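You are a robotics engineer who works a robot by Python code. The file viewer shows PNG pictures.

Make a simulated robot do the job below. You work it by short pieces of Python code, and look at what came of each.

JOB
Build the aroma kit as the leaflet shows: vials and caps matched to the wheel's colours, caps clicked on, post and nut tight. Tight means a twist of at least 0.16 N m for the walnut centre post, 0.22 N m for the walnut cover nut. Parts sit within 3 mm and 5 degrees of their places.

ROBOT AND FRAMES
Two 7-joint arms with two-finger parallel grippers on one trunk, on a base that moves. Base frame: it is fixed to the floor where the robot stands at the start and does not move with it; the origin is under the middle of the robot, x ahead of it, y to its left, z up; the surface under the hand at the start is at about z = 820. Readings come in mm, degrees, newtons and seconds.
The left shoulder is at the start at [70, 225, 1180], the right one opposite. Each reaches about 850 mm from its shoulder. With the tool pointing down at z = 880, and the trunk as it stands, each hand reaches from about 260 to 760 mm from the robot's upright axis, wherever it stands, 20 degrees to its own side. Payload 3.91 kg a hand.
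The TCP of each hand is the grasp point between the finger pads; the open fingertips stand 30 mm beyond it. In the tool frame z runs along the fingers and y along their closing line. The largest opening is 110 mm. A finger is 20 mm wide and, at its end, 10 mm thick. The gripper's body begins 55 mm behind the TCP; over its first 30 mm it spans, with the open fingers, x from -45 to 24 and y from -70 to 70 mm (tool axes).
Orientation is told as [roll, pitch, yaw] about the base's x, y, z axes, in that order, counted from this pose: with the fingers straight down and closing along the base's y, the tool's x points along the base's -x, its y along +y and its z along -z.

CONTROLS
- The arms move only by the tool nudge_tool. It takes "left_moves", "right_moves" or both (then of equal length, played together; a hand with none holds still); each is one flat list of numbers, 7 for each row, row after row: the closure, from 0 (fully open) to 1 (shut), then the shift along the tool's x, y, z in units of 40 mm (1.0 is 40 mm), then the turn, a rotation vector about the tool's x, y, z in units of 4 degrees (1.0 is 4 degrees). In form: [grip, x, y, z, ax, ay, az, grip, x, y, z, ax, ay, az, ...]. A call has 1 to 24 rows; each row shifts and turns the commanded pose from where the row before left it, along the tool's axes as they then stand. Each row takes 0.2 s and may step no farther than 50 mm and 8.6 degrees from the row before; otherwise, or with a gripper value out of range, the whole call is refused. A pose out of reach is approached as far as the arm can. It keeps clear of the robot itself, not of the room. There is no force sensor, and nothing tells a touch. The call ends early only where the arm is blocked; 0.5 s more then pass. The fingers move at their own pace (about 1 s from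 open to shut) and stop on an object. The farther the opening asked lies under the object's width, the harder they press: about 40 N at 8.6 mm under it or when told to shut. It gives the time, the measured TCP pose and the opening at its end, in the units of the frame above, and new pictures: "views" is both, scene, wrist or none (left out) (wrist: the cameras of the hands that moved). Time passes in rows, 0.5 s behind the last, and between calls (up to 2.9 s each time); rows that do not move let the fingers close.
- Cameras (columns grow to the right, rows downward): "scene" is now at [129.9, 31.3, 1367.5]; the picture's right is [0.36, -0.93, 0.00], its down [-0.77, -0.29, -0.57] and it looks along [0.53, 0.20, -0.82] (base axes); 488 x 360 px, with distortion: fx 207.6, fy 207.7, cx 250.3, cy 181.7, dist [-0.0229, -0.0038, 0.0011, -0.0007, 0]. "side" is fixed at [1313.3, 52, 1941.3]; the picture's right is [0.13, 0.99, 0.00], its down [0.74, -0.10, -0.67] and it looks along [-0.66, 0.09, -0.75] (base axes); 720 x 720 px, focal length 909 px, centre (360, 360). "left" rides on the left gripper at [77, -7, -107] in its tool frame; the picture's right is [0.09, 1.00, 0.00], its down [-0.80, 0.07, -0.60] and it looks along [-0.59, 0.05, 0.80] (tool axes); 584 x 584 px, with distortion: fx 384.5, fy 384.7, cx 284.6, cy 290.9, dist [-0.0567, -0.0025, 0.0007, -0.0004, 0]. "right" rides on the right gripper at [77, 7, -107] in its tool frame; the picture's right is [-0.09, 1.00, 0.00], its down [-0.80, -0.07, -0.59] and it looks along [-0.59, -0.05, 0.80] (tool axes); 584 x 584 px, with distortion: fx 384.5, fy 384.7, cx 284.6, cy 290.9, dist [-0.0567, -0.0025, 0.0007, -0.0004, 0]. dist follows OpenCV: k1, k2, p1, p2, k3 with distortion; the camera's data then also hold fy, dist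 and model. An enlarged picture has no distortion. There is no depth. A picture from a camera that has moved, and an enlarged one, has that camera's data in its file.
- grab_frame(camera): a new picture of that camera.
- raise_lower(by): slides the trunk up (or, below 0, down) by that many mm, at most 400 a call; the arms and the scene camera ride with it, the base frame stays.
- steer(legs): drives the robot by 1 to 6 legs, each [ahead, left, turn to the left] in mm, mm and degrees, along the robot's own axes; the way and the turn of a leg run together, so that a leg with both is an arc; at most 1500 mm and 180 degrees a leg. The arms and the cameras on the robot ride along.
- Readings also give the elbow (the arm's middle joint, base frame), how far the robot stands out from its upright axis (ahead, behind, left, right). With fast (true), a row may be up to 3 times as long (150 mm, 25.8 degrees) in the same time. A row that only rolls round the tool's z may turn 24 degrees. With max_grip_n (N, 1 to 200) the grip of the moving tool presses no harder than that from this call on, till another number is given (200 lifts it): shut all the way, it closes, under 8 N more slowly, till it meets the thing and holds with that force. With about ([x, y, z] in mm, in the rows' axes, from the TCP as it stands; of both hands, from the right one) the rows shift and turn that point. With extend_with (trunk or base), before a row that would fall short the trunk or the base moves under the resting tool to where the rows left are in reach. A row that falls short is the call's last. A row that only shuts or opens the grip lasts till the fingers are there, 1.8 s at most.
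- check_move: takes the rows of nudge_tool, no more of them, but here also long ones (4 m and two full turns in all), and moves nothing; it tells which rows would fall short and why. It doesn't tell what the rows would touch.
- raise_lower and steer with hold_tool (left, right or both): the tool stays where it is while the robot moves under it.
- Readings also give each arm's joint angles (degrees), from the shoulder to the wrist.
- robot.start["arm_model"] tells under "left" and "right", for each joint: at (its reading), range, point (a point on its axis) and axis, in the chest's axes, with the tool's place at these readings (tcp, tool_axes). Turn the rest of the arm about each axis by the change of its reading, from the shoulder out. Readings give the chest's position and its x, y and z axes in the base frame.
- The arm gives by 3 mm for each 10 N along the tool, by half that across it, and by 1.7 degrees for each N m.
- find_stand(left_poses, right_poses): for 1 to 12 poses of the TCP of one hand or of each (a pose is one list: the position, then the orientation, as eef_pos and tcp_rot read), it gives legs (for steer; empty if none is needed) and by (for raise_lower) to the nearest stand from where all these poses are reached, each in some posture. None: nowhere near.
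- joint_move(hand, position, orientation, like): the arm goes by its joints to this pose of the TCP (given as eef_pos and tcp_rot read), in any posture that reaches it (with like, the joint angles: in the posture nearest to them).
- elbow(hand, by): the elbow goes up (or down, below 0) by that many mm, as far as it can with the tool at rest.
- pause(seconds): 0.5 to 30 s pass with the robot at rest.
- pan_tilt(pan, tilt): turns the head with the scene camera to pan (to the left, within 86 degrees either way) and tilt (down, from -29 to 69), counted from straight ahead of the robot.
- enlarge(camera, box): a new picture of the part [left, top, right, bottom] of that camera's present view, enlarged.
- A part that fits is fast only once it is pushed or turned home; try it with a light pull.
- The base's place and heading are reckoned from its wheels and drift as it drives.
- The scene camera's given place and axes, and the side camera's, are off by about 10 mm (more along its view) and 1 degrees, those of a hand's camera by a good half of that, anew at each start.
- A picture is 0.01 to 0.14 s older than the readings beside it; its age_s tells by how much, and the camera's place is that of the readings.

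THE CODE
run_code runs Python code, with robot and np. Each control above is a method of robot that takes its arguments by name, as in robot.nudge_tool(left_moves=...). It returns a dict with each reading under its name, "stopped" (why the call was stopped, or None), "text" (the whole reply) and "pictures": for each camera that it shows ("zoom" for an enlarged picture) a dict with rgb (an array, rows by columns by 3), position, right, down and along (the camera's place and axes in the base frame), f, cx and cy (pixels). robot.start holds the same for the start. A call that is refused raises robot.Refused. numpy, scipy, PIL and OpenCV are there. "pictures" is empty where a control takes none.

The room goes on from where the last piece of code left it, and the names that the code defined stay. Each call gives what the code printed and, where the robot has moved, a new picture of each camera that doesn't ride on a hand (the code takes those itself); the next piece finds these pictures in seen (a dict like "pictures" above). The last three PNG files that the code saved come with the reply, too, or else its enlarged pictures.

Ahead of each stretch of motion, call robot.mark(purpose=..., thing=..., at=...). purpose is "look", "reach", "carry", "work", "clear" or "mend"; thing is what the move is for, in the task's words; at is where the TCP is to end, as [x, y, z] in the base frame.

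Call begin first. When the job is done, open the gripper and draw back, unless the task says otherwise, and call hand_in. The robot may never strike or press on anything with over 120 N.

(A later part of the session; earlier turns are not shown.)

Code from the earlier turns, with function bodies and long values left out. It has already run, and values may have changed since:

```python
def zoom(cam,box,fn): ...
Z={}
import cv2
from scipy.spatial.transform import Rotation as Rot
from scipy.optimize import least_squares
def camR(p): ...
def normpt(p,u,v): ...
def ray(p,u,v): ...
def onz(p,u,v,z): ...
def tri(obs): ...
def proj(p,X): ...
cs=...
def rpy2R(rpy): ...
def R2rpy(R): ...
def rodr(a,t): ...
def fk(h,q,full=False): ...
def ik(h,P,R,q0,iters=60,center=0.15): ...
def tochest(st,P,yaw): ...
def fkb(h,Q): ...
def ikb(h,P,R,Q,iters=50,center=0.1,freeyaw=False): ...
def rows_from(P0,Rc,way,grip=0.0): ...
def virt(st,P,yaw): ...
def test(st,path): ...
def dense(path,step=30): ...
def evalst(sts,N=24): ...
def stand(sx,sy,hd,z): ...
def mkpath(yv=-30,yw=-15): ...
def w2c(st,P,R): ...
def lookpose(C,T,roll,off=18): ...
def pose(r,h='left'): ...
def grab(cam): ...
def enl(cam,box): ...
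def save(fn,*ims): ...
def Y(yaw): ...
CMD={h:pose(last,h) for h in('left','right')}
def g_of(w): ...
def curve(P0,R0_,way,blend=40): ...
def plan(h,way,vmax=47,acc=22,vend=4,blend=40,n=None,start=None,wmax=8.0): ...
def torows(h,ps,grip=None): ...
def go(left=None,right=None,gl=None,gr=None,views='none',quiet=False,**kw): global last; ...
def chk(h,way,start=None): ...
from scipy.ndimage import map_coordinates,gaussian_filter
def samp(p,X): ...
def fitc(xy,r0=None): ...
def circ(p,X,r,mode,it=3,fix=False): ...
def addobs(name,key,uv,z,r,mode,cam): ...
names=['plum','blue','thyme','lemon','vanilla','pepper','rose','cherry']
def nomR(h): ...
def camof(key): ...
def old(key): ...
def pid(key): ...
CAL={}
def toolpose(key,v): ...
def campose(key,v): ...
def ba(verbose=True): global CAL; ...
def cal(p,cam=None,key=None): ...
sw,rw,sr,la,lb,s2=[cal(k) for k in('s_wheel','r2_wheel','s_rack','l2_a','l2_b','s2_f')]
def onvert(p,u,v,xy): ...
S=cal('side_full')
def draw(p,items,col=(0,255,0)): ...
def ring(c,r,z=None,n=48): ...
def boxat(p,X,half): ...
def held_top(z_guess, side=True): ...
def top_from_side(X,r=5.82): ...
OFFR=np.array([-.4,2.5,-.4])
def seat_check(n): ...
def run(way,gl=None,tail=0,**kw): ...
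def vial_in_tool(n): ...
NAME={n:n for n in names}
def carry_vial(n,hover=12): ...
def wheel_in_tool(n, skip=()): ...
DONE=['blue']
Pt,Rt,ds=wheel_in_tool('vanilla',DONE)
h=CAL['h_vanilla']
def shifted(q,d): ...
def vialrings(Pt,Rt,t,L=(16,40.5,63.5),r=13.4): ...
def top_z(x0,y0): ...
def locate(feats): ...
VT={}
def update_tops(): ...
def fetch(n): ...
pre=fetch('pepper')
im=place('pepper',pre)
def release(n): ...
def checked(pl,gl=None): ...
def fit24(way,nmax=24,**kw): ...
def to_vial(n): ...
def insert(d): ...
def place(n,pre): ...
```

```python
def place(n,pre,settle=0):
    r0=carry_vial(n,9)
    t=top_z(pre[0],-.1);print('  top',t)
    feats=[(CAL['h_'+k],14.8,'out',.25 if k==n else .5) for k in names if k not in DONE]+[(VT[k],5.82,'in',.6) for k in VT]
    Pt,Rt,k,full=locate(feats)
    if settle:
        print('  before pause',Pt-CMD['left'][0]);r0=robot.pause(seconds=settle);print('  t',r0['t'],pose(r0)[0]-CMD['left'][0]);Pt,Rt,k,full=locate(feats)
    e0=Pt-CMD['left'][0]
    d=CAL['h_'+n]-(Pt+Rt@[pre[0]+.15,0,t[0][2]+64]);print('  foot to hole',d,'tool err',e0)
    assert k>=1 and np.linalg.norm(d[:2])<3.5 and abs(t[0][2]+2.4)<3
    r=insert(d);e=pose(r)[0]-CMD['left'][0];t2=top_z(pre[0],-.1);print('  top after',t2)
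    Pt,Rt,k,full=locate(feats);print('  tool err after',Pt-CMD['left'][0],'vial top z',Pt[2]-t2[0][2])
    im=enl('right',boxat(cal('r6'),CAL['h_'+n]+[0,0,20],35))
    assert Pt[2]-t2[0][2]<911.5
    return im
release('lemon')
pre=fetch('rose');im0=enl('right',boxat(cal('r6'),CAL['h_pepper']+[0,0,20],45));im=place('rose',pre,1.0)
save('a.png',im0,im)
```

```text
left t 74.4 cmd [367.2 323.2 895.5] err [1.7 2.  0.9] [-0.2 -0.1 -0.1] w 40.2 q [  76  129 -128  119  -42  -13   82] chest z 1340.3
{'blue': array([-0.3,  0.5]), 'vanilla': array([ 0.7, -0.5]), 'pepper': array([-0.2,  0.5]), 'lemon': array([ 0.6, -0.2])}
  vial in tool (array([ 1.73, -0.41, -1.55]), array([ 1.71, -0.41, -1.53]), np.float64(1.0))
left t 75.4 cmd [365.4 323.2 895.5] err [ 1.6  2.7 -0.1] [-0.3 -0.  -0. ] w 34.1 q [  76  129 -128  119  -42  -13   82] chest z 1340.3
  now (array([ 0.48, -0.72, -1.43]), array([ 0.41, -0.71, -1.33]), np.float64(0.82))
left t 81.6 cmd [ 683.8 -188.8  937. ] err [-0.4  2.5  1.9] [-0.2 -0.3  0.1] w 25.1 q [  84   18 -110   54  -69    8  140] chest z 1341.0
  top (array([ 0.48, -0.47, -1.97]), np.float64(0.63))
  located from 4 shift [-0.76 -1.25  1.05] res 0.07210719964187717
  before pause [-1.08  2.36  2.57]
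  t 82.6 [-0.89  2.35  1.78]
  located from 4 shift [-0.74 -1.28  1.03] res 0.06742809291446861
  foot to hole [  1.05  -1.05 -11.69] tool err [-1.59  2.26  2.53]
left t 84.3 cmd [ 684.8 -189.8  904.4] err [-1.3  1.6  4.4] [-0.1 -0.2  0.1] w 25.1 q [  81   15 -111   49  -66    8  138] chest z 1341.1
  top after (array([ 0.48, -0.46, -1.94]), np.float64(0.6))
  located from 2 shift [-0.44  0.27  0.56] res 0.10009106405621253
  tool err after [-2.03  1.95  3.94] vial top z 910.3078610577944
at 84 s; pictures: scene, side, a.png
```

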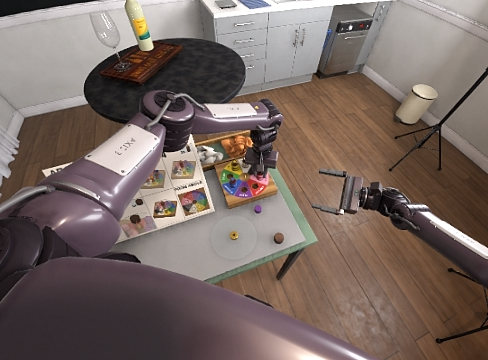

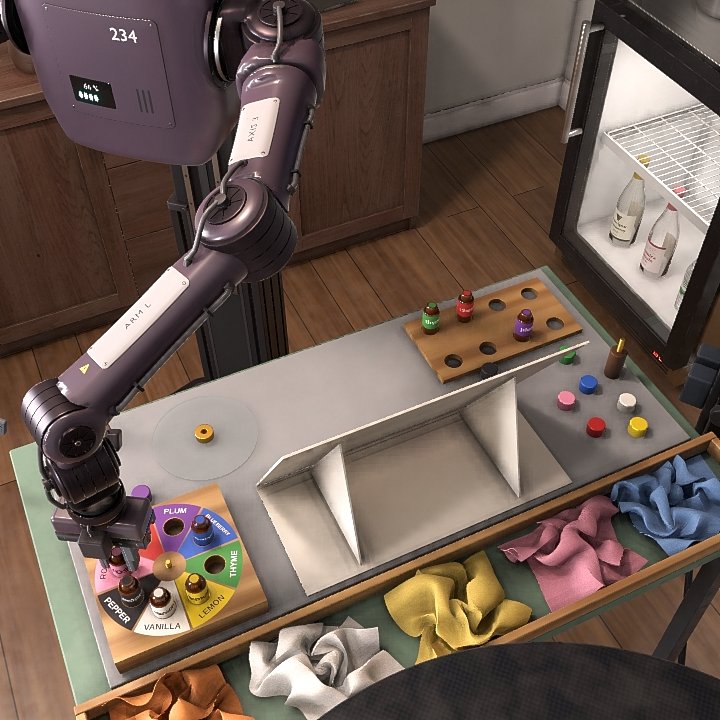

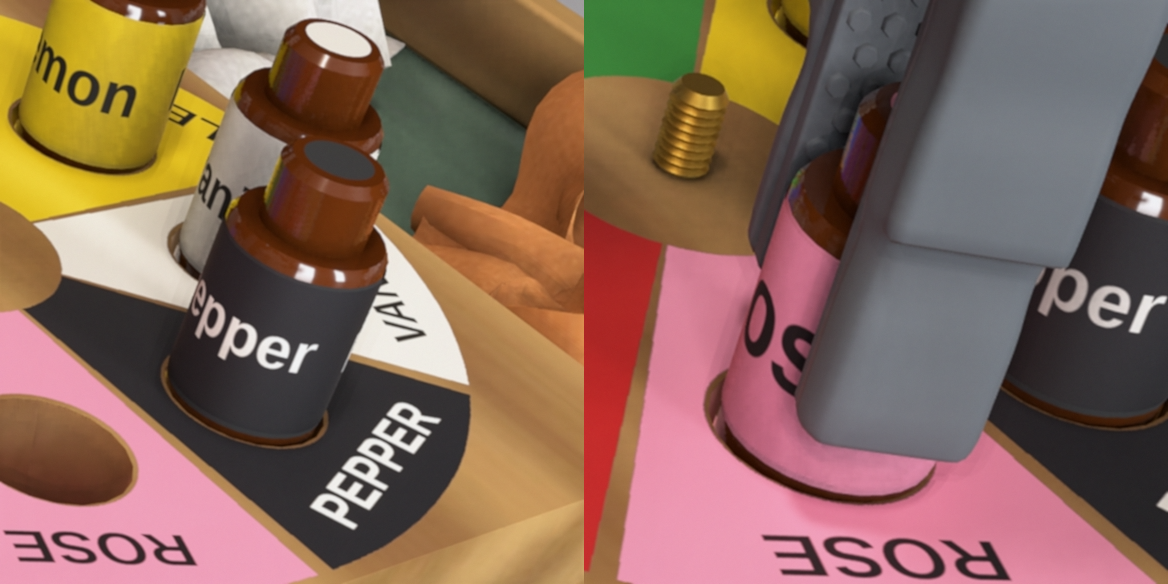

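```python
OFFW=np.array([-1.2,1.9,2.0]);OFFR=np.array([0.2,2.8,0])
def fetch(n):
    to_vial(n);update_tops();p,m=vial_in_tool(n);print('  vial in tool',m)
    assert m and m[2]>.4 and np.abs(m[0][:2]).max()<3.5
    pre=m[1].copy() if m[2]>.9 else m[0].copy()
    if abs(pre[1])>.9 or abs(pre[0])>2.2:
        P,R=CMD['left'];go(left=[(P+R@[pre[0],pre[1],0],R)],gl=g_of(34));p,m=vial_in_tool(n);print('  now',m);pre=m[1].copy() if m[2]>.8 else m[0].copy()
    return pre-[.25,0,0]
release('rose')
pre=fetch('thyme');im0=place('thyme',pre)
release('thyme')
pre=fetch('cherry');im=place('cherry',pre)
save('a.png',im0,im)
```

```text
left t 90.2 cmd [290.2 299.2 895.5] err [0.8 3.  1.4] [-0.2 -0.1 -0. ] w 40.3 q [  60  130 -135  128  -22  -16   78] chest z 1340.1
{'blue': array([-0.3,  0.5]), 'vanilla': array([ 0.7, -0.5]), 'pepper': array([-0.1,  0.5]), 'lemon': array([ 0.6, -0.2]), 'rose': array([ 0.7, -0.3])}
  vial in tool (array([ 0.3 , -0.45, -1.2 ]), array([ 0.35, -0.46, -1.27]), np.float64(1.0))
left t 96.4 cmd [696.  -70.  936.3] err [-0.4  3.   3.5] [-0.1 -0.3 -0.2] w 25.4 q [  86   38 -110   71  -67    4  135] chest z 1339.7
  top (array([ 0.1 ,  0.  , -1.16]), np.float64(0.72))
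  located from 6 shift [-1.16 -0.07  0.57] res 0.2452256244541573
  foot to hole [ -0.55  -0.92 -10.69] tool err [-0.61  2.78  3.13]
left t 98.0 cmd [695.4 -71.  904.7] err [-0.7  1.4  2.1] [ 0.  -0.3 -0.1] w 25.4 q [  82   36 -111   67  -64    3  134] chest z 1339.7
  top after (array([ 0.1 ,  0.01, -1.16]), np.float64(0.69))
  located from 2 shift [ 0.42 -0.36  0.37] res 0.08482792604913333
  tool err after [-0.66  2.23  3.67] vial top z 909.5291853362154
left t 104.4 cmd [270.9 361.2 895.5] err [ 1.   2.1 -1.6] [-0.1 -0.1 -0.1] w 40.5 q [  53  130 -135  120  -14   -6   75] chest z 1340.4
{'blue': array([-0.3,  0.5]), 'vanilla': array([ 0.7, -0.5]), 'pepper': array([-0.2,  0.5]), 'lemon': array([ 0.6, -0.2]), 'rose': array([ 0.7, -0.3]), 'thyme': array([-0.3, -0.7])}
  vial in tool (array([-0.04, -0.69, -2.33]), array([ 0.11, -0.71, -2.52]), np.float64(1.0))
left t 111.1 cmd [ 643.4 -167.7  936.2] err [-1.   1.8  2.2] [-0.1 -0.2 -0.1] w 25.3 q [  84   26 -108   71  -69    1  147] chest z 1343.5
  top (array([-0.14,  0.09, -1.76]), np.float64(0.61))
  located from 4 shift [-0.05 -0.21  1.13] res 0.15299579669695618
  foot to hole [ 0.66  0.2  -9.64] tool err [-1.95  1.86  1.48]
left t 112.8 cmd [ 644.1 -167.5  905.7] err [-1.5  2.7  1.1] [-0.1 -0.2 -0.1] w 25.3 q [  81   24 -109   67  -66    0  145] chest z 1343.5
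  top after (array([-0.14,  0.09, -1.75]), np.float64(0.61))
  located from 2 shift [-0.69  0.37  1.13] res 0.09278078751482824
  tool err after [-0.96  2.5   2.39] vial top z 909.813323947626
at 113 s; pictures: scene, side, a.png
```

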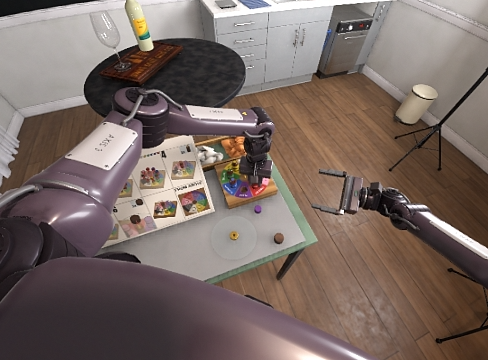

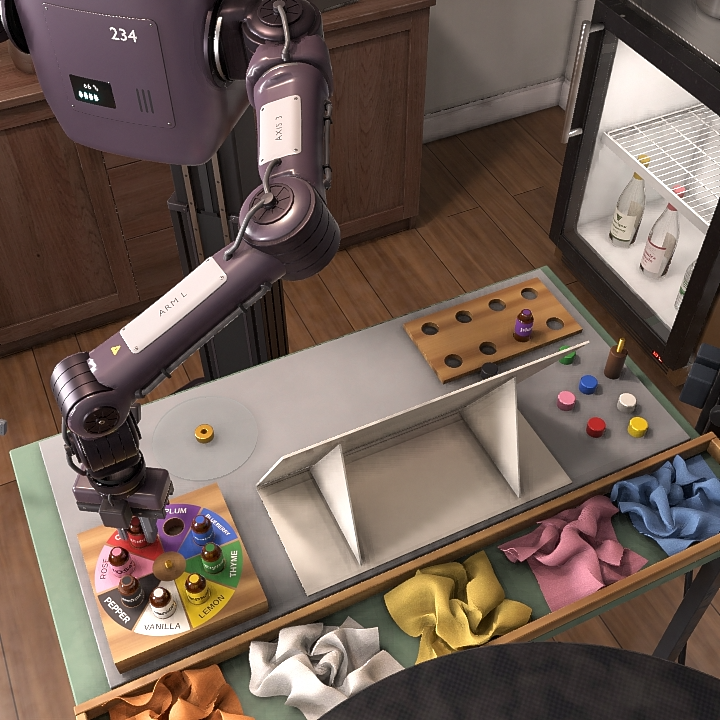

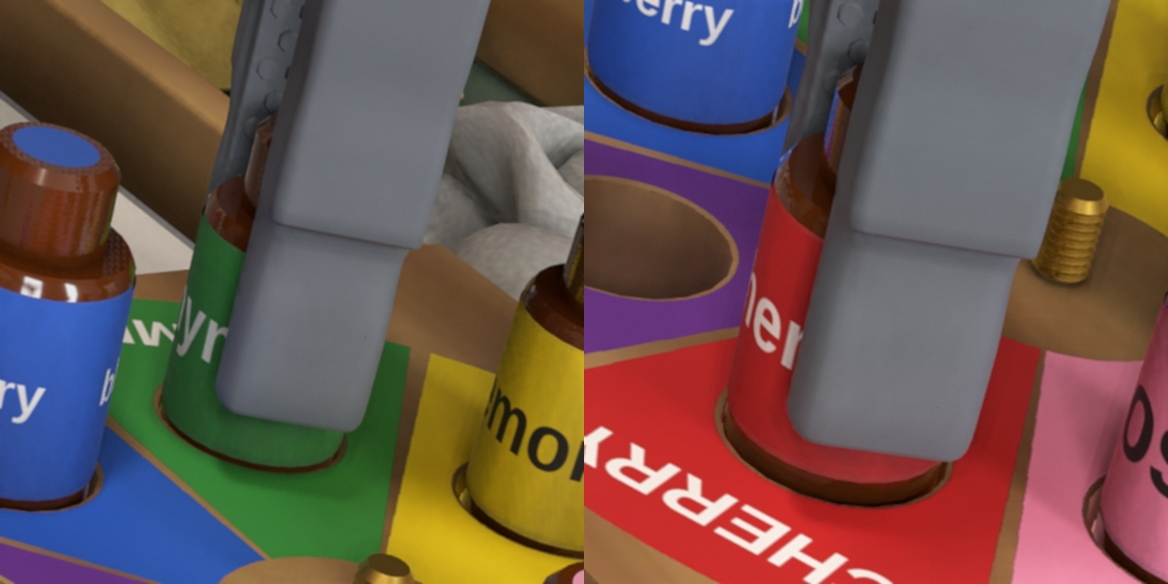

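```python
release('cherry')
pre=fetch('plum');im0=enl('right',boxat(cal('r6'),CAL['h_cherry']+[0,0,20],45))
Z['l7']=grab('left');Z['l7_g']=enl('left',boxat(cal('l7'),[380,510,845],60))
im=place('plum',pre)
save('a.png',im0,im,Z['l7_g'])
```

```text
left t 118.4 cmd [328.2 447.1 895.5] err [ 1.2  3.2 -0.3] [-0.2 -0.3 -0.1] w 40.2 q [  64  129 -128  102  -29    6   71] chest z 1340.0
{'blue': array([-0.3,  0.5]), 'vanilla': array([ 0.7, -0.5]), 'pepper': array([-0.2,  0.5]), 'lemon': array([ 0.6, -0.2]), 'rose': array([ 0.7, -0.3]), 'thyme': array([-0.3, -0.7]), 'cherry': array([0.5, 0.6])}
  vial in tool (array([ 0.93, -0.78, -1.04]), array([ 1.34, -0.82, -1.59]), np.float64(1.0))
left t 125.4 cmd [ 630.2 -123.8  936.2] err [-1.4  3.9  0.9] [-0.1 -0.2 -0.2] w 25.2 q [  83   35 -106   81  -69   -3  147] chest z 1343.9
  top (array([ 1.09,  0.1 , -2.51]), np.float64(0.62))
  located from 3 shift [ 0.77 -0.38 -0.51] res 0.09901133280719072
  foot to hole [  1.2   -2.2  -10.88] tool err [-1.42  3.87  1.98]
left t 127.2 cmd [ 631.4 -126.   904.4] err [0.1 2.7 4.1] [ 0.1 -0.3 -0.1] w 25.2 q [  80   33 -107   77  -66   -4  145] chest z 1344.0
  top after (array([ 1.09,  0.1 , -2.51]), np.float64(0.61))
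  located from 1 shift [-0.38 -0.48 -0.06] res 0.0033768088553358666
  tool err after [-1.54  3.5   3.65] vial top z 910.5829018780059
at 127 s; pictures: scene, side, a.png
```

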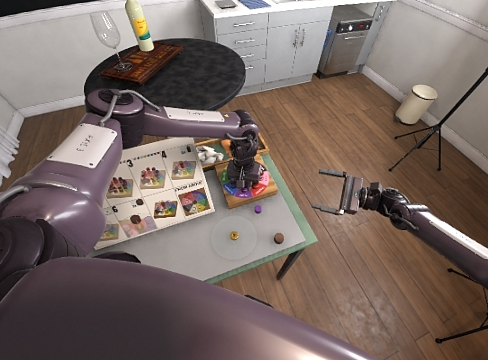

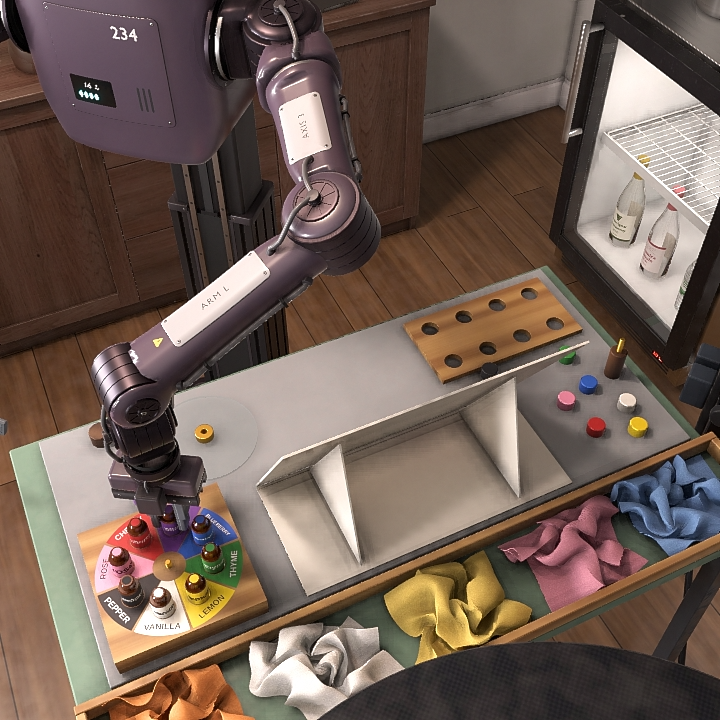

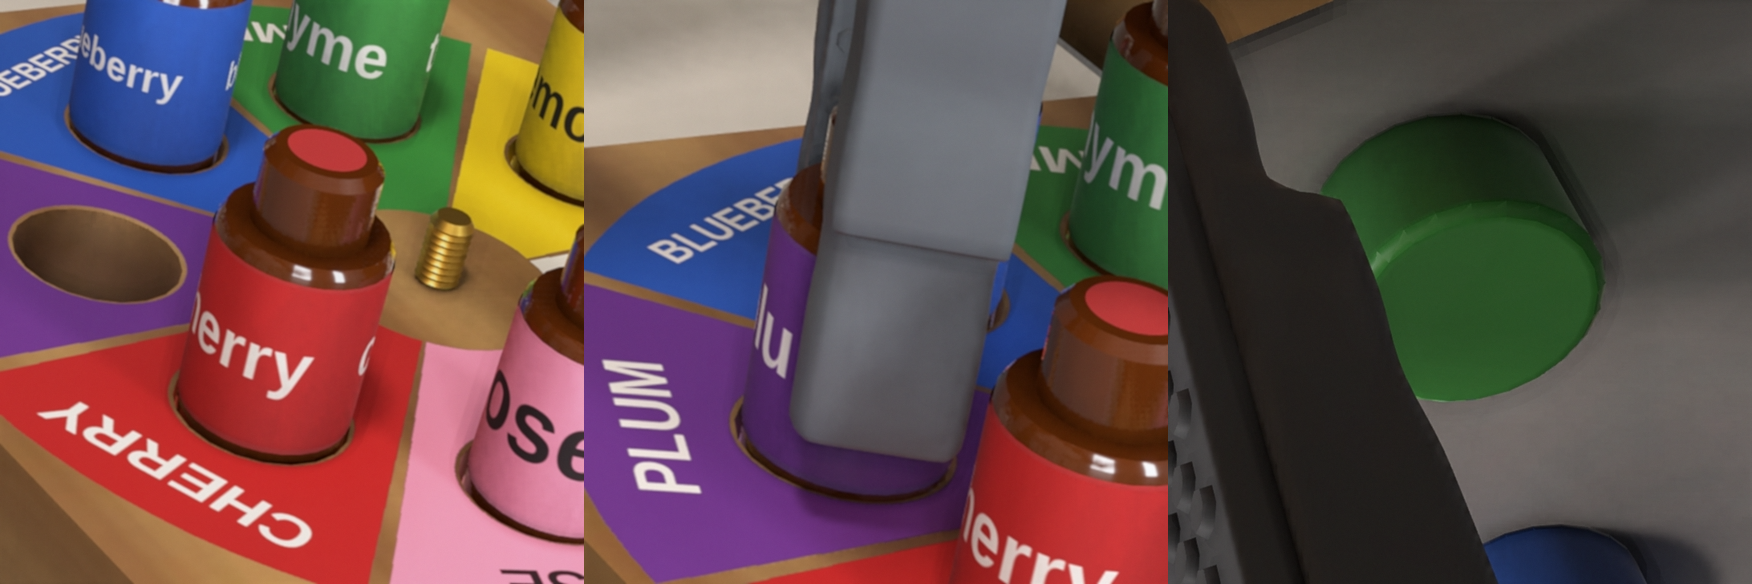

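```python
from scipy.spatial import ConvexHull
def hull_pts(p,X3):
    uv=proj(p,X3);hv=ConvexHull(uv).vertices;return uv[hv]
def resample(poly,n):
    P=np.vstack([poly,poly[:1]]);s=np.r_[0,np.cumsum(np.linalg.norm(np.diff(P,axis=0),axis=1))]
    t=np.linspace(0,s[-1],n,endpoint=False);Q=np.c_[np.interp(t,s,P[:,0]),np.interp(t,s,P[:,1])]
    T=np.roll(Q,-1,0)-np.roll(Q,1,0);T/=np.linalg.norm(T,axis=1)[:,None];N=np.c_[T[:,1],-T[:,0]]
    if ((Q-Q.mean(0))*N).sum()<0: N=-N
    return Q,N
def sdist(poly,E):
    T=np.roll(poly,-1,0)-poly;T/=np.linalg.norm(T,axis=1)[:,None]+1e-12;N=np.c_[T[:,1],-T[:,0]]
    if ((poly-poly.mean(0))*N).sum()<0: N=-N
    return (E@N.T-(poly*N).sum(1)).max(1)
def edges(p,X3,w_mm,mask=None):
    sc=p['f']/np.linalg.norm(X3.mean(0)-p['position']);Q,N=resample(hull_pts(p,X3),120)
    if '_g' not in p: p['_g']=gaussian_filter(np.sqrt(p['rgb'].astype(np.float32))*16,(1,1,0))
    im=p['_g'];t=np.arange(-w_mm*sc,w_mm*sc+.1,.5);UV=Q[:,None]+N[:,None]*t[None,:,None]
    C=np.stack([map_coordinates(im[...,c],[UV[...,1]-.5,UV[...,0]-.5],order=1,mode='nearest') for c in range(3)],-1)
    G=np.gradient(C,axis=1);Gm=G.mean(2,keepdims=True);g=np.linalg.norm(G-Gm,axis=2)*2+np.abs(Gm[...,0])
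    g=g*np.exp(-.5*(t/(w_mm*sc))**2);j=g.argmax(1);ok=(g.max(1)>.8)&(j>0)&(j<len(t)-1)
    E=UV[np.arange(len(Q)),j]
    if mask is not None: ok&=mask(E)
    return E[ok],sc
def silfit(pics,model,x0,prior,ws=(4,2,1,.7),masks=None):
    x=np.array(x0,float);x0=x.copy()
    for w in ws:
        Es=[edges(p,model(x),w,masks and masks[i]) for i,p in enumerate(pics)]
        def res(v): return np.concatenate([sdist(hull_pts(p,model(v)),E)/sc/.15 for p,(E,sc) in zip(pics,Es)]+[(v-x0)/np.array(prior)])
        s=least_squares(res,x,loss='cauchy',f_scale=max(1,w*1.5),diff_step=None,x_scale=1.);x=s.x
    return x,np.sum(np.abs(s.fun)<2)/(120*len(pics))
def capm(x,y,z0,r,h,c=1.2): return np.vstack([ring([x,y,z0],r),ring([x,y,z0+h-c],r),ring([x,y,z0+h],r-c)])
def drawhull(p,Xs,im=None):
    im=p['rgb'].copy() if im is None else im
    for X in Xs: cv2.polylines(im,[np.round((hull_pts(p,X)-.5)*16).astype(np.int32)],True,(0,255,0),1,cv2.LINE_AA,4)
    return im
sc_,lb,l0c,scov,r2c=[cal(k) for k in('s_caps','l2_b','l0_caps','s_cover','r2_cover')]
CAP={}
for n,k in(('blue','blue'),('rose','pink'),('vanilla','white'),('cherry','red'),('lemon','yellow'),('thyme','green')):
    X=onz(sc_,*cs[k][0],848);pics=[sc_,l0c]+([lb] if n in('blue','vanilla','lemon','thyme') else [])
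    x,q=silfit(pics,lambda v:capm(*v),[X[0],X[1],831.3,14,17],[5,5,.3,1,3]);CAP[n]=x;print(n,x,q)
X=onz(scov,238,440,848);x,q=silfit([scov,r2c,cal('l1_wheel')],lambda v:capm(*v),[X[0],X[1],831.3,14,17],[5,5,.3,1,3]);CAP['plum']=x;print('plum',x,q)
X=onz(sr,340,499,848);x,q=silfit([sr,la],lambda v:capm(*v),[X[0],X[1],831.3,14,17],[5,5,.3,1,3]);CAP['pepper']=x;print('pepper',x,q)
X=onz(scov,88,219,852);NUT,q=silfit([scov,r2c],lambda v:capm(*v),[X[0],X[1],831.3,17,21],[5,5,.3,2,4]);print('nut',NUT,q)
X=onz(scov,464,221,848);HUB,q=silfit([scov,r2c],lambda v:capm(*v,c=.5),[X[0],X[1],835,13.5,12],[5,5,2,2,4]);print('hub',HUB,q)
X=tri([(sc_,485,106),(lb,497,447)]);print('post tip',X);PT=X[0]
POST,q=silfit([sc_,lb],lambda v:capm(*v),[PT[0],PT[1],831.3,13,58],[2,2,.3,2,6]);print('post',POST,q)
save('a.png',drawhull(sc_,[capm(*CAP[n]) for n in CAP if n not in('plum','pepper')]+[capm(*POST)]),drawhull(r2c,[capm(*CAP['plum']),capm(*NUT),capm(*HUB,c=.5)]))
```

```text
blue [445.99 526.46 832.02  13.33  17.77] 1.0055555555555555
rose [473.04 482.36 831.92  13.43  17.83] 1.0166666666666666
vanilla [490.71 574.59 832.48  13.49  17.48] 0.9055555555555556
cherry [529.56 512.28 832.15  13.34  17.57] 1.0166666666666666
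lemon [538.4  575.48 832.6   13.39  17.5 ] 0.9944444444444445
thyme [380.01 510.89 831.81  13.34  17.85] 0.9222222222222223
plum [ 554.41 -170.88  831.59   13.31   17.84] 1.0027777777777778
pepper [397.31 378.61 833.47  13.42  16.02] 0.7083333333333334
nut [ 437.17 -233.56  831.53   16.57   21.65] 0.925
hub [456.82 -78.34 835.31  13.72  12.16] 0.9958333333333333
post tip (array([420.57, 575.64, 911.93]), [0.2, 0.2])
post [421.18 575.89 831.82  13.29  54.05] 0.9625
at 127 s; pictures: a.png
```

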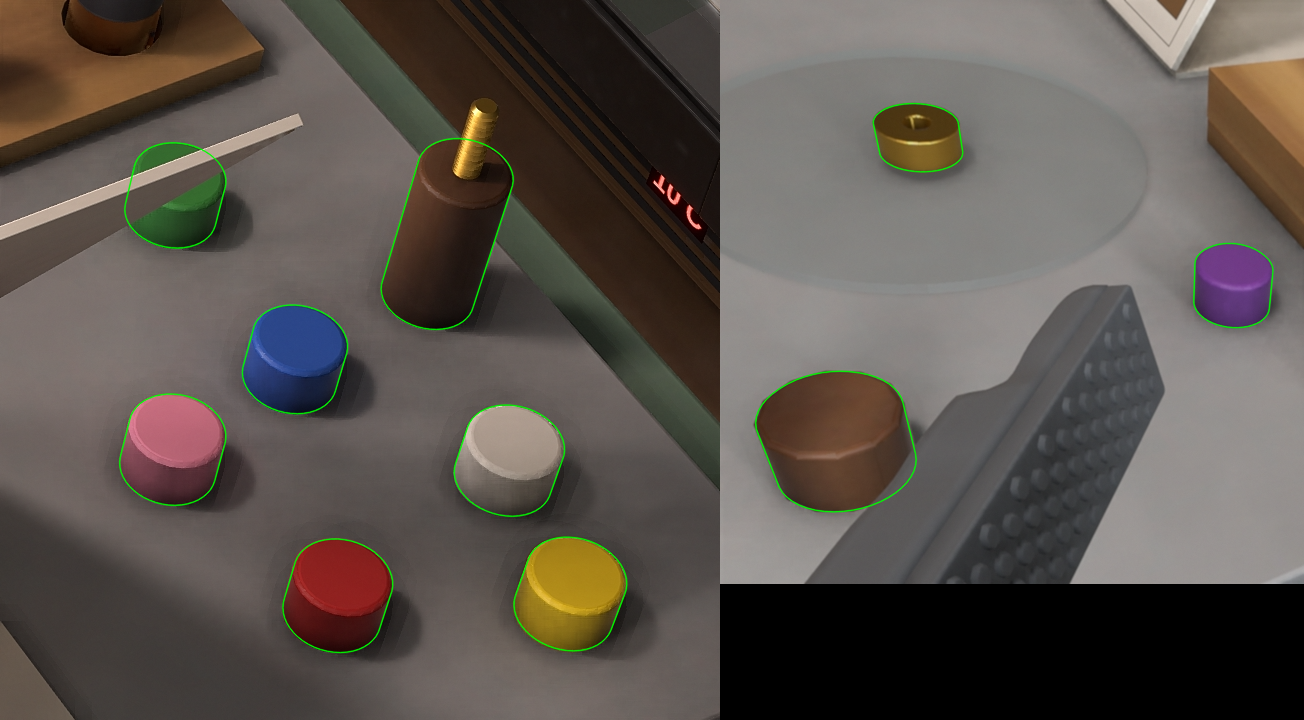

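```python
WC=np.mean([CAL['h_'+k] for k in names],0);print(WC)
sw=cal('s_wheel')
def ortho(p,X,half,res=.2):
    g=np.arange(-half,half+1e-6,res);xx,yy=np.meshgrid(g,g,indexing='ij')
    return samp(p,np.stack([X[0]+xx,X[1]+yy,0*xx+X[2]],-1))
a0=np.arctan2(*(CAL['h_thyme']-WC)[1::-1])
PATCH=[WC+np.array([rr*np.cos(a),rr*np.sin(a),0]) for i in range(16) for a,rr in [(a0+i*np.pi/8,85 if i%2==0 else 92)]]
def feat(im):
    im=np.sqrt(np.nan_to_num(im,nan=100).astype(np.float32));im=gaussian_filter(im,(1.5,1.5,0))
    return np.sqrt((np.gradient(im,axis=0)**2+np.gradient(im,axis=1)**2).sum(2)).astype(np.float32)
TPL=[feat(ortho(sw,X,9)) for X in PATCH]
def match(q,i,srch=4):
    im=ortho(q,PATCH[i],9+srch)
    if np.isnan(im).mean()>.1: return None
    r=cv2.matchTemplate(feat(im),TPL[i],cv2.TM_CCOEFF_NORMED);a,b=np.unravel_index(r.argmax(),r.shape)
    if r.max()<.75 or min(a,b)==0 or max(a,b)==r.shape[0]-1: return None
    sub=lambda m,c,p:.5*(m-p)/(m-2*c+p)
    return np.array([(a+sub(r[a-1,b],r[a,b],r[a+1,b]))*.2-srch,(b+sub(r[a,b-1],r[a,b],r[a,b+1]))*.2-srch,0]),r.max()
def locate2(cam='left',verbose=True):
    full=cal(grab(cam),cam);Pt,Rt=toolpose(cam[0]+'X',CAL);rays=[]
    uv=proj(full,np.array(PATCH));tiles=[[0,0,300,300],[284,0,584,300],[0,100,300,400],[284,100,584,400],[142,0,442,300]] if cam=='left' else [[170,80,420,330]]
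    got={}
    for T in tiles:
        ids=[i for i in range(16) if i not in got and T[0]+15<uv[i,0]<T[2]-15 and T[1]+15<uv[i,1]<min(T[3]-15,355)]
        if not ids: continue
        q=cal(enl(cam,T),cam)
        for i in ids:
            m=match(q,i)
            if m: got[i]=m;d=PATCH[i]+m[0]-q['position'];rays.append((PATCH[i],q['position'],d/np.linalg.norm(d)))
    Cc=full['position']
    def res(t):
        dR=Rot.from_rotvec(np.radians(t[3:])).as_matrix()
        return np.concatenate([np.cross(X-C-t[:3],dR@d)/.12 for X,C,d in rays]+[t/[2,2,1,.1,.1,.1]])
    s=least_squares(res,np.zeros(6),loss='soft_l1');dR=Rot.from_rotvec(np.radians(s.x[3:])).as_matrix()
    if verbose: print('  located from',len(rays),'shift',s.x,'res',round(np.abs(s.fun[:-6]).max()*.12,2) if rays else None)
    def fix(p):
        q=cal(p,cam);R=dR@camR(q);q.update(position=q['position']+s.x[:3],right=R[:,0],down=R[:,1],along=R[:,2]);return q
    return Cc+s.x[:3]+dR@(Pt-Cc),dR@Rt,len(rays),fix
Pt,Rt,k,fix=locate2();print(Pt-CMD['left'][0]);_=locate2('right')
MAT=832.0
def cap_in_tool(guess,zs=.7,r=13.4,h=17.8):
    p=enl('left',[205,185,365,345]);q=cal(p,'left');Pt,Rt=toolpose('lX',CAL)
    qt=dict(q);Rc=np.diag([1.,-1,-1])@Rt.T@camR(q);qt.update(position=np.diag([1.,-1,-1])@Rt.T@(q['position']-Pt),right=Rc[:,0],down=Rc[:,1],along=Rc[:,2])
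    x,ql=silfit([qt],lambda v:capm(v[0],v[1],v[2],r,h),[guess[0],-guess[1],-guess[2]],[3,3,zs],ws=(3,1.5,.8,.6))
    return np.array([x[0],-x[1],-x[2]]),round(ql,2),drawhull(qt,[capm(x[0],x[1],x[2],r,h)])
release('plum')
c=CAP['plum'];p0=CMD['left'][0];OFFP=np.array([-.7,2.7,1.5])
robot.mark(purpose='reach',thing='the purple cap',at=[554,-171,865.5])
t=np.array([c[0],c[1],865.5])-OFFP
pl=plan('left',[([*p0[:2],955],-15,14),([*t[:2],950],-15,30),(t,-15)],acc=18)
r=checked(pl,[g_of(32 if i<3 else 40) for i in range(len(pl))])
update_tops()
x,ql,im=cap_in_tool([0,0,33.5]);print(x,ql);save('a.png',im)
```

```text
[ 688.76 -127.86  865.84]
  located from 8 shift [-0.16 -0.46 -0.43  0.    0.13 -0.03] res 0.2
[-1.55  3.49  3.11]
  located from 6 shift [-0.59 -0.15 -0.47  0.13 -0.02  0.01] res 0.12
left t 130.0 cmd [ 555.1 -173.6  864. ] err [-0.9  2.9  0.7] [ 0.  -0.2 -0.1] w 40.3 q [  75   25 -109   81  -63  -10  156] chest z 1340.7
{'blue': array([-0.3,  0.5]), 'vanilla': array([ 0.7, -0.5]), 'pepper': array([-0.2,  0.5]), 'lemon': array([ 0.6, -0.2]), 'rose': array([ 0.7, -0.3]), 'thyme': array([-0.3, -0.7]), 'cherry': array([0.5, 0.6]), 'plum': array([ 0.3, -0.5])}
[-0.8   0.58 33.52] 1.02
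at 130 s; pictures: scene, side, a.png
```

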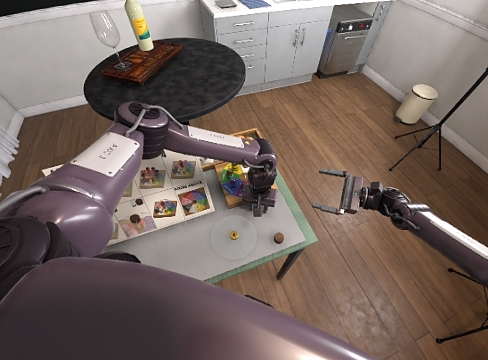

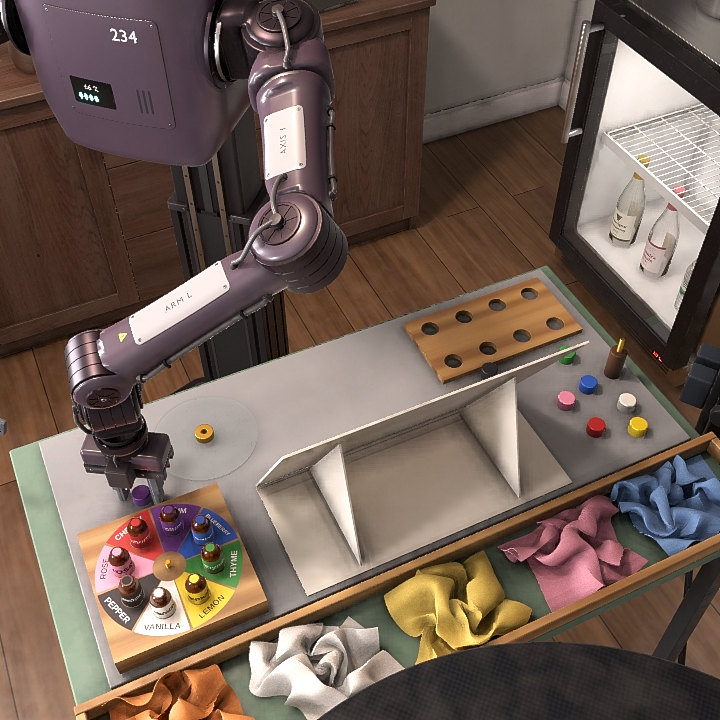

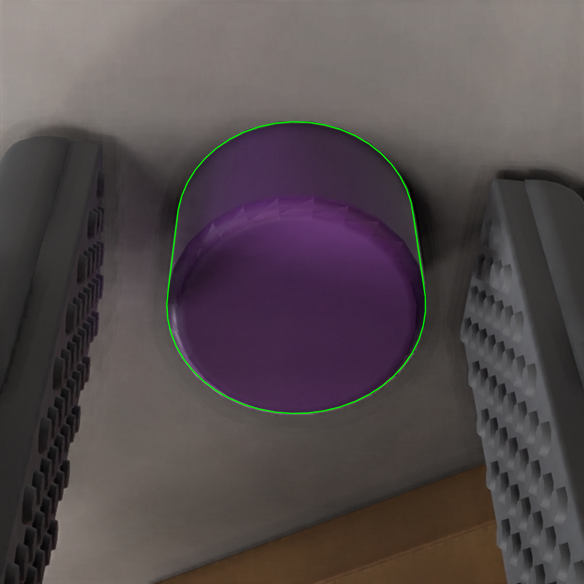

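```python
COL={'plum':'purple','blue':'blue','thyme':'green','lemon':'yellow','vanilla':'white','pepper':'black','rose':'pink','cherry':'red'}
pre=np.array([-.7,0,33.3]);n='plum'
robot.mark(purpose='carry',thing='the purple cap',at=[*VT[n][:2].round(0),931])
go(left=[CMD['left']],gl=1.0,max_grip_n=40)
p0=CMD['left'][0];t=VT[n]+[0,0,4]-Y(-15)@pre-OFFP
r=checked(plan('left',[([*p0[:2],962],-15,35),([*t[:2],962],-15,12),(t,-15)],acc=18))
x,ql,im=cap_in_tool(pre,zs=.3);print(x,ql)
Pt,Rt,k,fix=locate2();d=VT[n]-(Pt+Rt@np.r_[x[0],0,x[2]]);print('cap to vial top',d,Pt-CMD['left'][0])
_,_,_,fixr=locate2('right')
b=fixr(enl('right',boxat(cal('r6'),VT[n],30)));a=cal(enl('side',boxat(S,VT[n],25)),'side')
cw=Pt+Rt@np.r_[x[0],0,x[2]]
save('a.png',im,draw(b,[ring(cw,13.4),ring(VT[n],5.82),ring(VT[n],9.3,902)]),draw(a,[ring(cw,13.4),ring(VT[n],9.3,902)])[100:684])
```

```text
left t 130.8 cmd [ 555.1 -173.6  864. ] err [ 0.4  2.1 -1.2] [ 0.  -0.2 -0.1] w 25.4 q [  75   25 -109   81  -63  -10  156] chest z 1340.7
left t 132.7 cmd [ 629.4 -124.9  945.5] err [-2.2  3.1  2. ] [ 0.  -0.2 -0.1] w 25.4 q [  85   35 -107   83  -70   -2  148] chest z 1338.9
[-0.14 -0.19 31.31] 0.88
  located from 8 shift [ 0.04 -1.24  0.4  -0.04  0.07 -0.07] res 0.19
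cap to vial top [ 1.8   0.01 -6.21] [-2.01  2.53  1.72]
  located from 6 shift [-0.56 -0.18 -0.46  0.12 -0.02  0.01] res 0.13
at 133 s; pictures: scene, side, a.png
```

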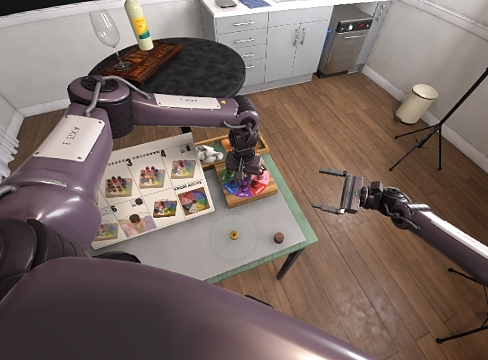

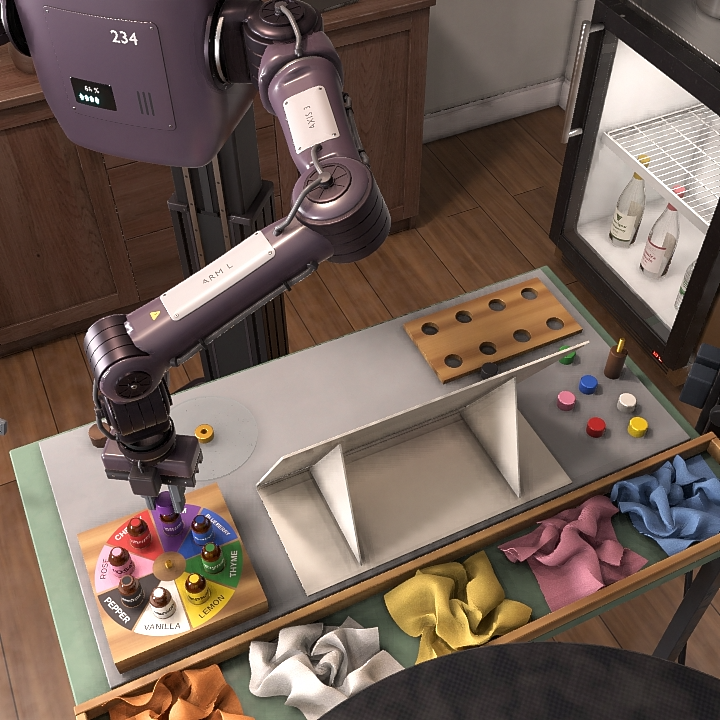

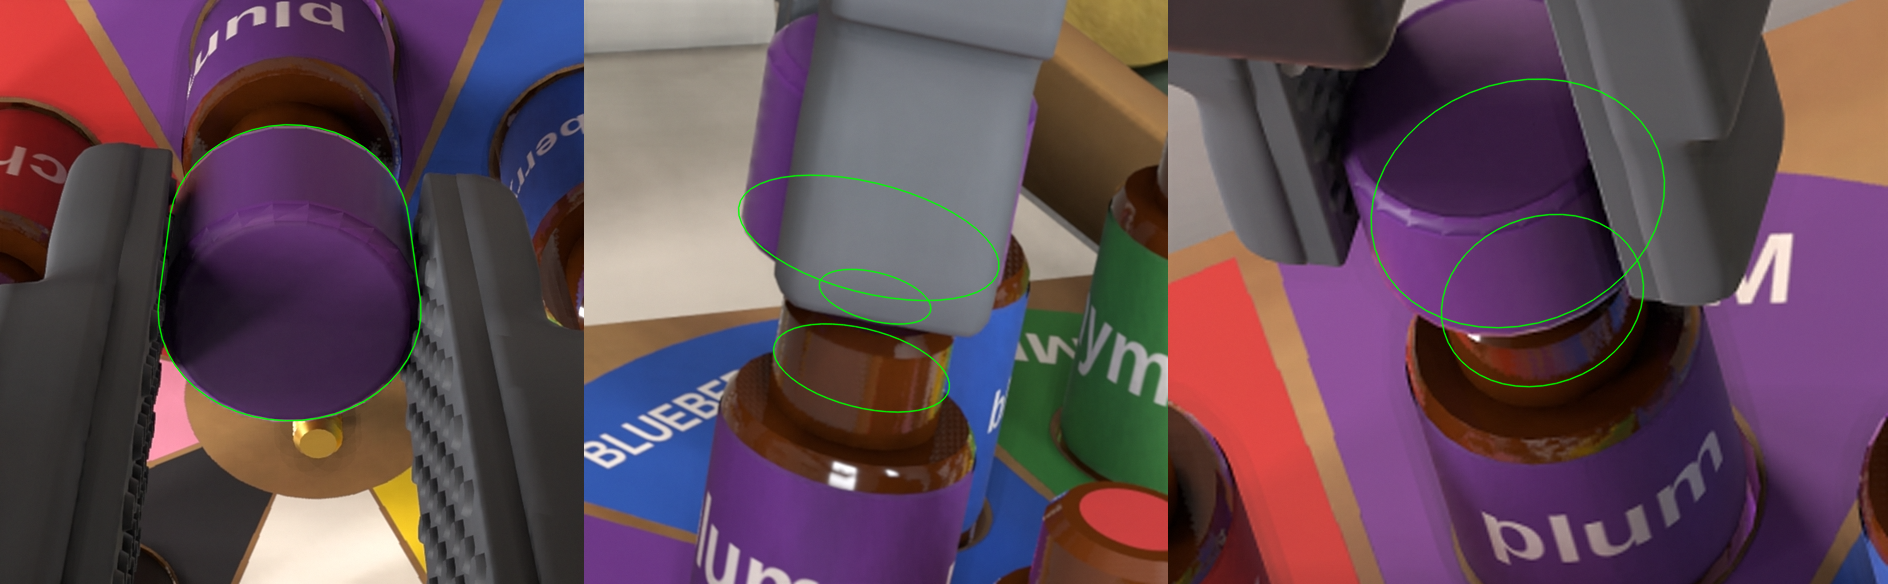

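```python
p=CMD['left'][0]+[1.4,0,0];z0=p[2]+d[2];zseat=z0-12.3
robot.mark(purpose='work',thing='press the purple cap onto the plum vial',at=[*VT[n][:2].round(0),928])
r=go(left=[(np.r_[p[:2],z],Y(-15)) for z in(z0+3,z0,z0-4,z0-8,zseat,zseat-3,zseat-5.5)])
def capstate(n,show=True):
    x,ql,im=cap_in_tool(xin,zs=.5);Pt,Rt,k,fix=locate2(verbose=False);cw=Pt+Rt@np.r_[x[0],0,x[2]]
    print('  cap in tool',x,ql,'cap rim',cw,'rel vial',(cw-VT[n]).round(1),'tool err',Pt-CMD['left'][0],k)
    if show: return im,enl('right',boxat(cal('r6'),VT[n]-[0,0,15],35)),enl('side',boxat(S,VT[n]-[0,0,15],25))['rgb'][100:684]
xin=x;save('a.png',*capstate(n))
```

```text
left t 134.2 cmd [ 630.8 -124.9  921.5] err [-1.6  1.5  7.8] [ 0.  -0.2 -0.1] w 25.4 q [  83   34 -107   80  -68   -2  147] chest z 1338.4
  cap in tool [-0.24 -0.2  31.44] 0.88 cap rim [ 628.91 -122.24  898.17] rel vial [ -0.4   0.1 -11.5] tool err [-2.12  2.65  8.13] 8
at 134 s; pictures: scene, side, a.png
```

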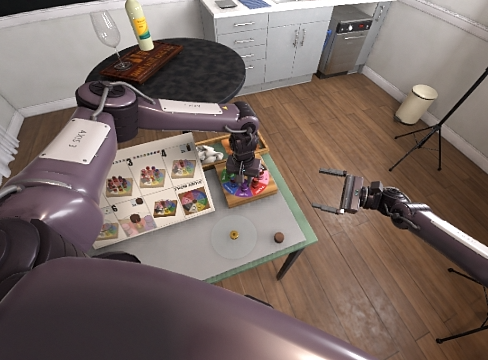

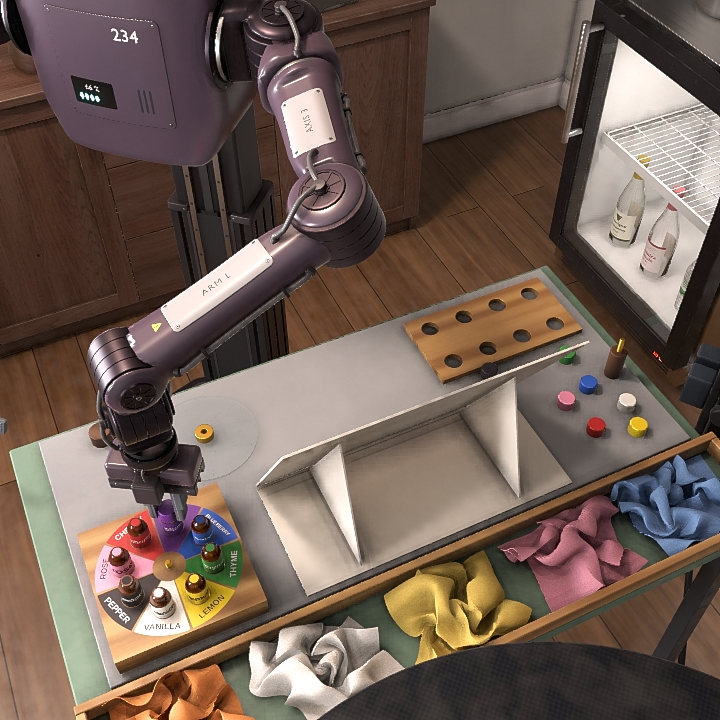

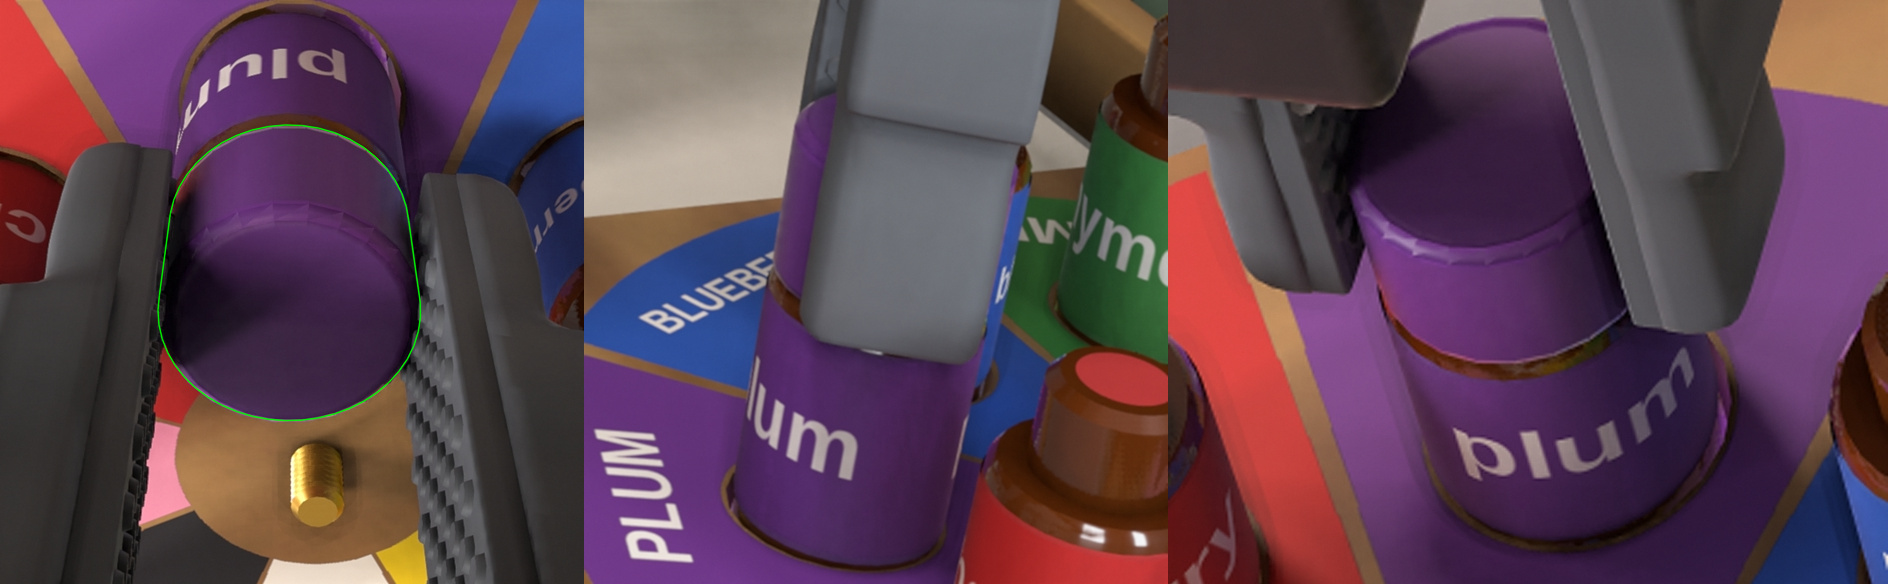

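```python
_,_,_,fixr=locate2('right')
b=fixr(enl('right',boxat(cal('r6'),VT['cherry']-[0,0,8],20)));v=VT['cherry']
imc=draw(b,[ring(v,5.82),ring(v,9.3,897.7),ring(v,11.8,897.7),ring(v,13.45,895.5)])
before=enl('right',boxat(cal('r6'),VT[n]-[0,0,25],25))
robot.mark(purpose='work',thing='light pull on the purple cap',at=[*VT[n][:2].round(0),933])
p=CMD['left'][0];pressed=p.copy()
r=go(left=[(p+[0,0,dz],Y(-15)) for dz in(4,7,10)])
capstate(n,False)
save('a.png',imc,before,enl('right',boxat(cal('r6'),VT[n]-[0,0,25],25)))
```

```text
located from 6 shift [-0.25  0.2  -1.01  0.07 -0.01  0.08] res 0.13
left t 135.1 cmd [ 630.8 -124.9  931.5] err [0.4 2.4 1.3] [-0.1 -0.2  0. ] w 25.4 q [  83   35 -107   81  -69   -3  147] chest z 1338.1
  cap in tool [-0.28 -0.19 31.53] 0.88 cap rim [ 629.39 -121.94  901.32] rel vial [ 0.   0.4 -8.4] tool err [-1.67  3.    1.36] 8
at 135 s; pictures: scene, side, a.png
```

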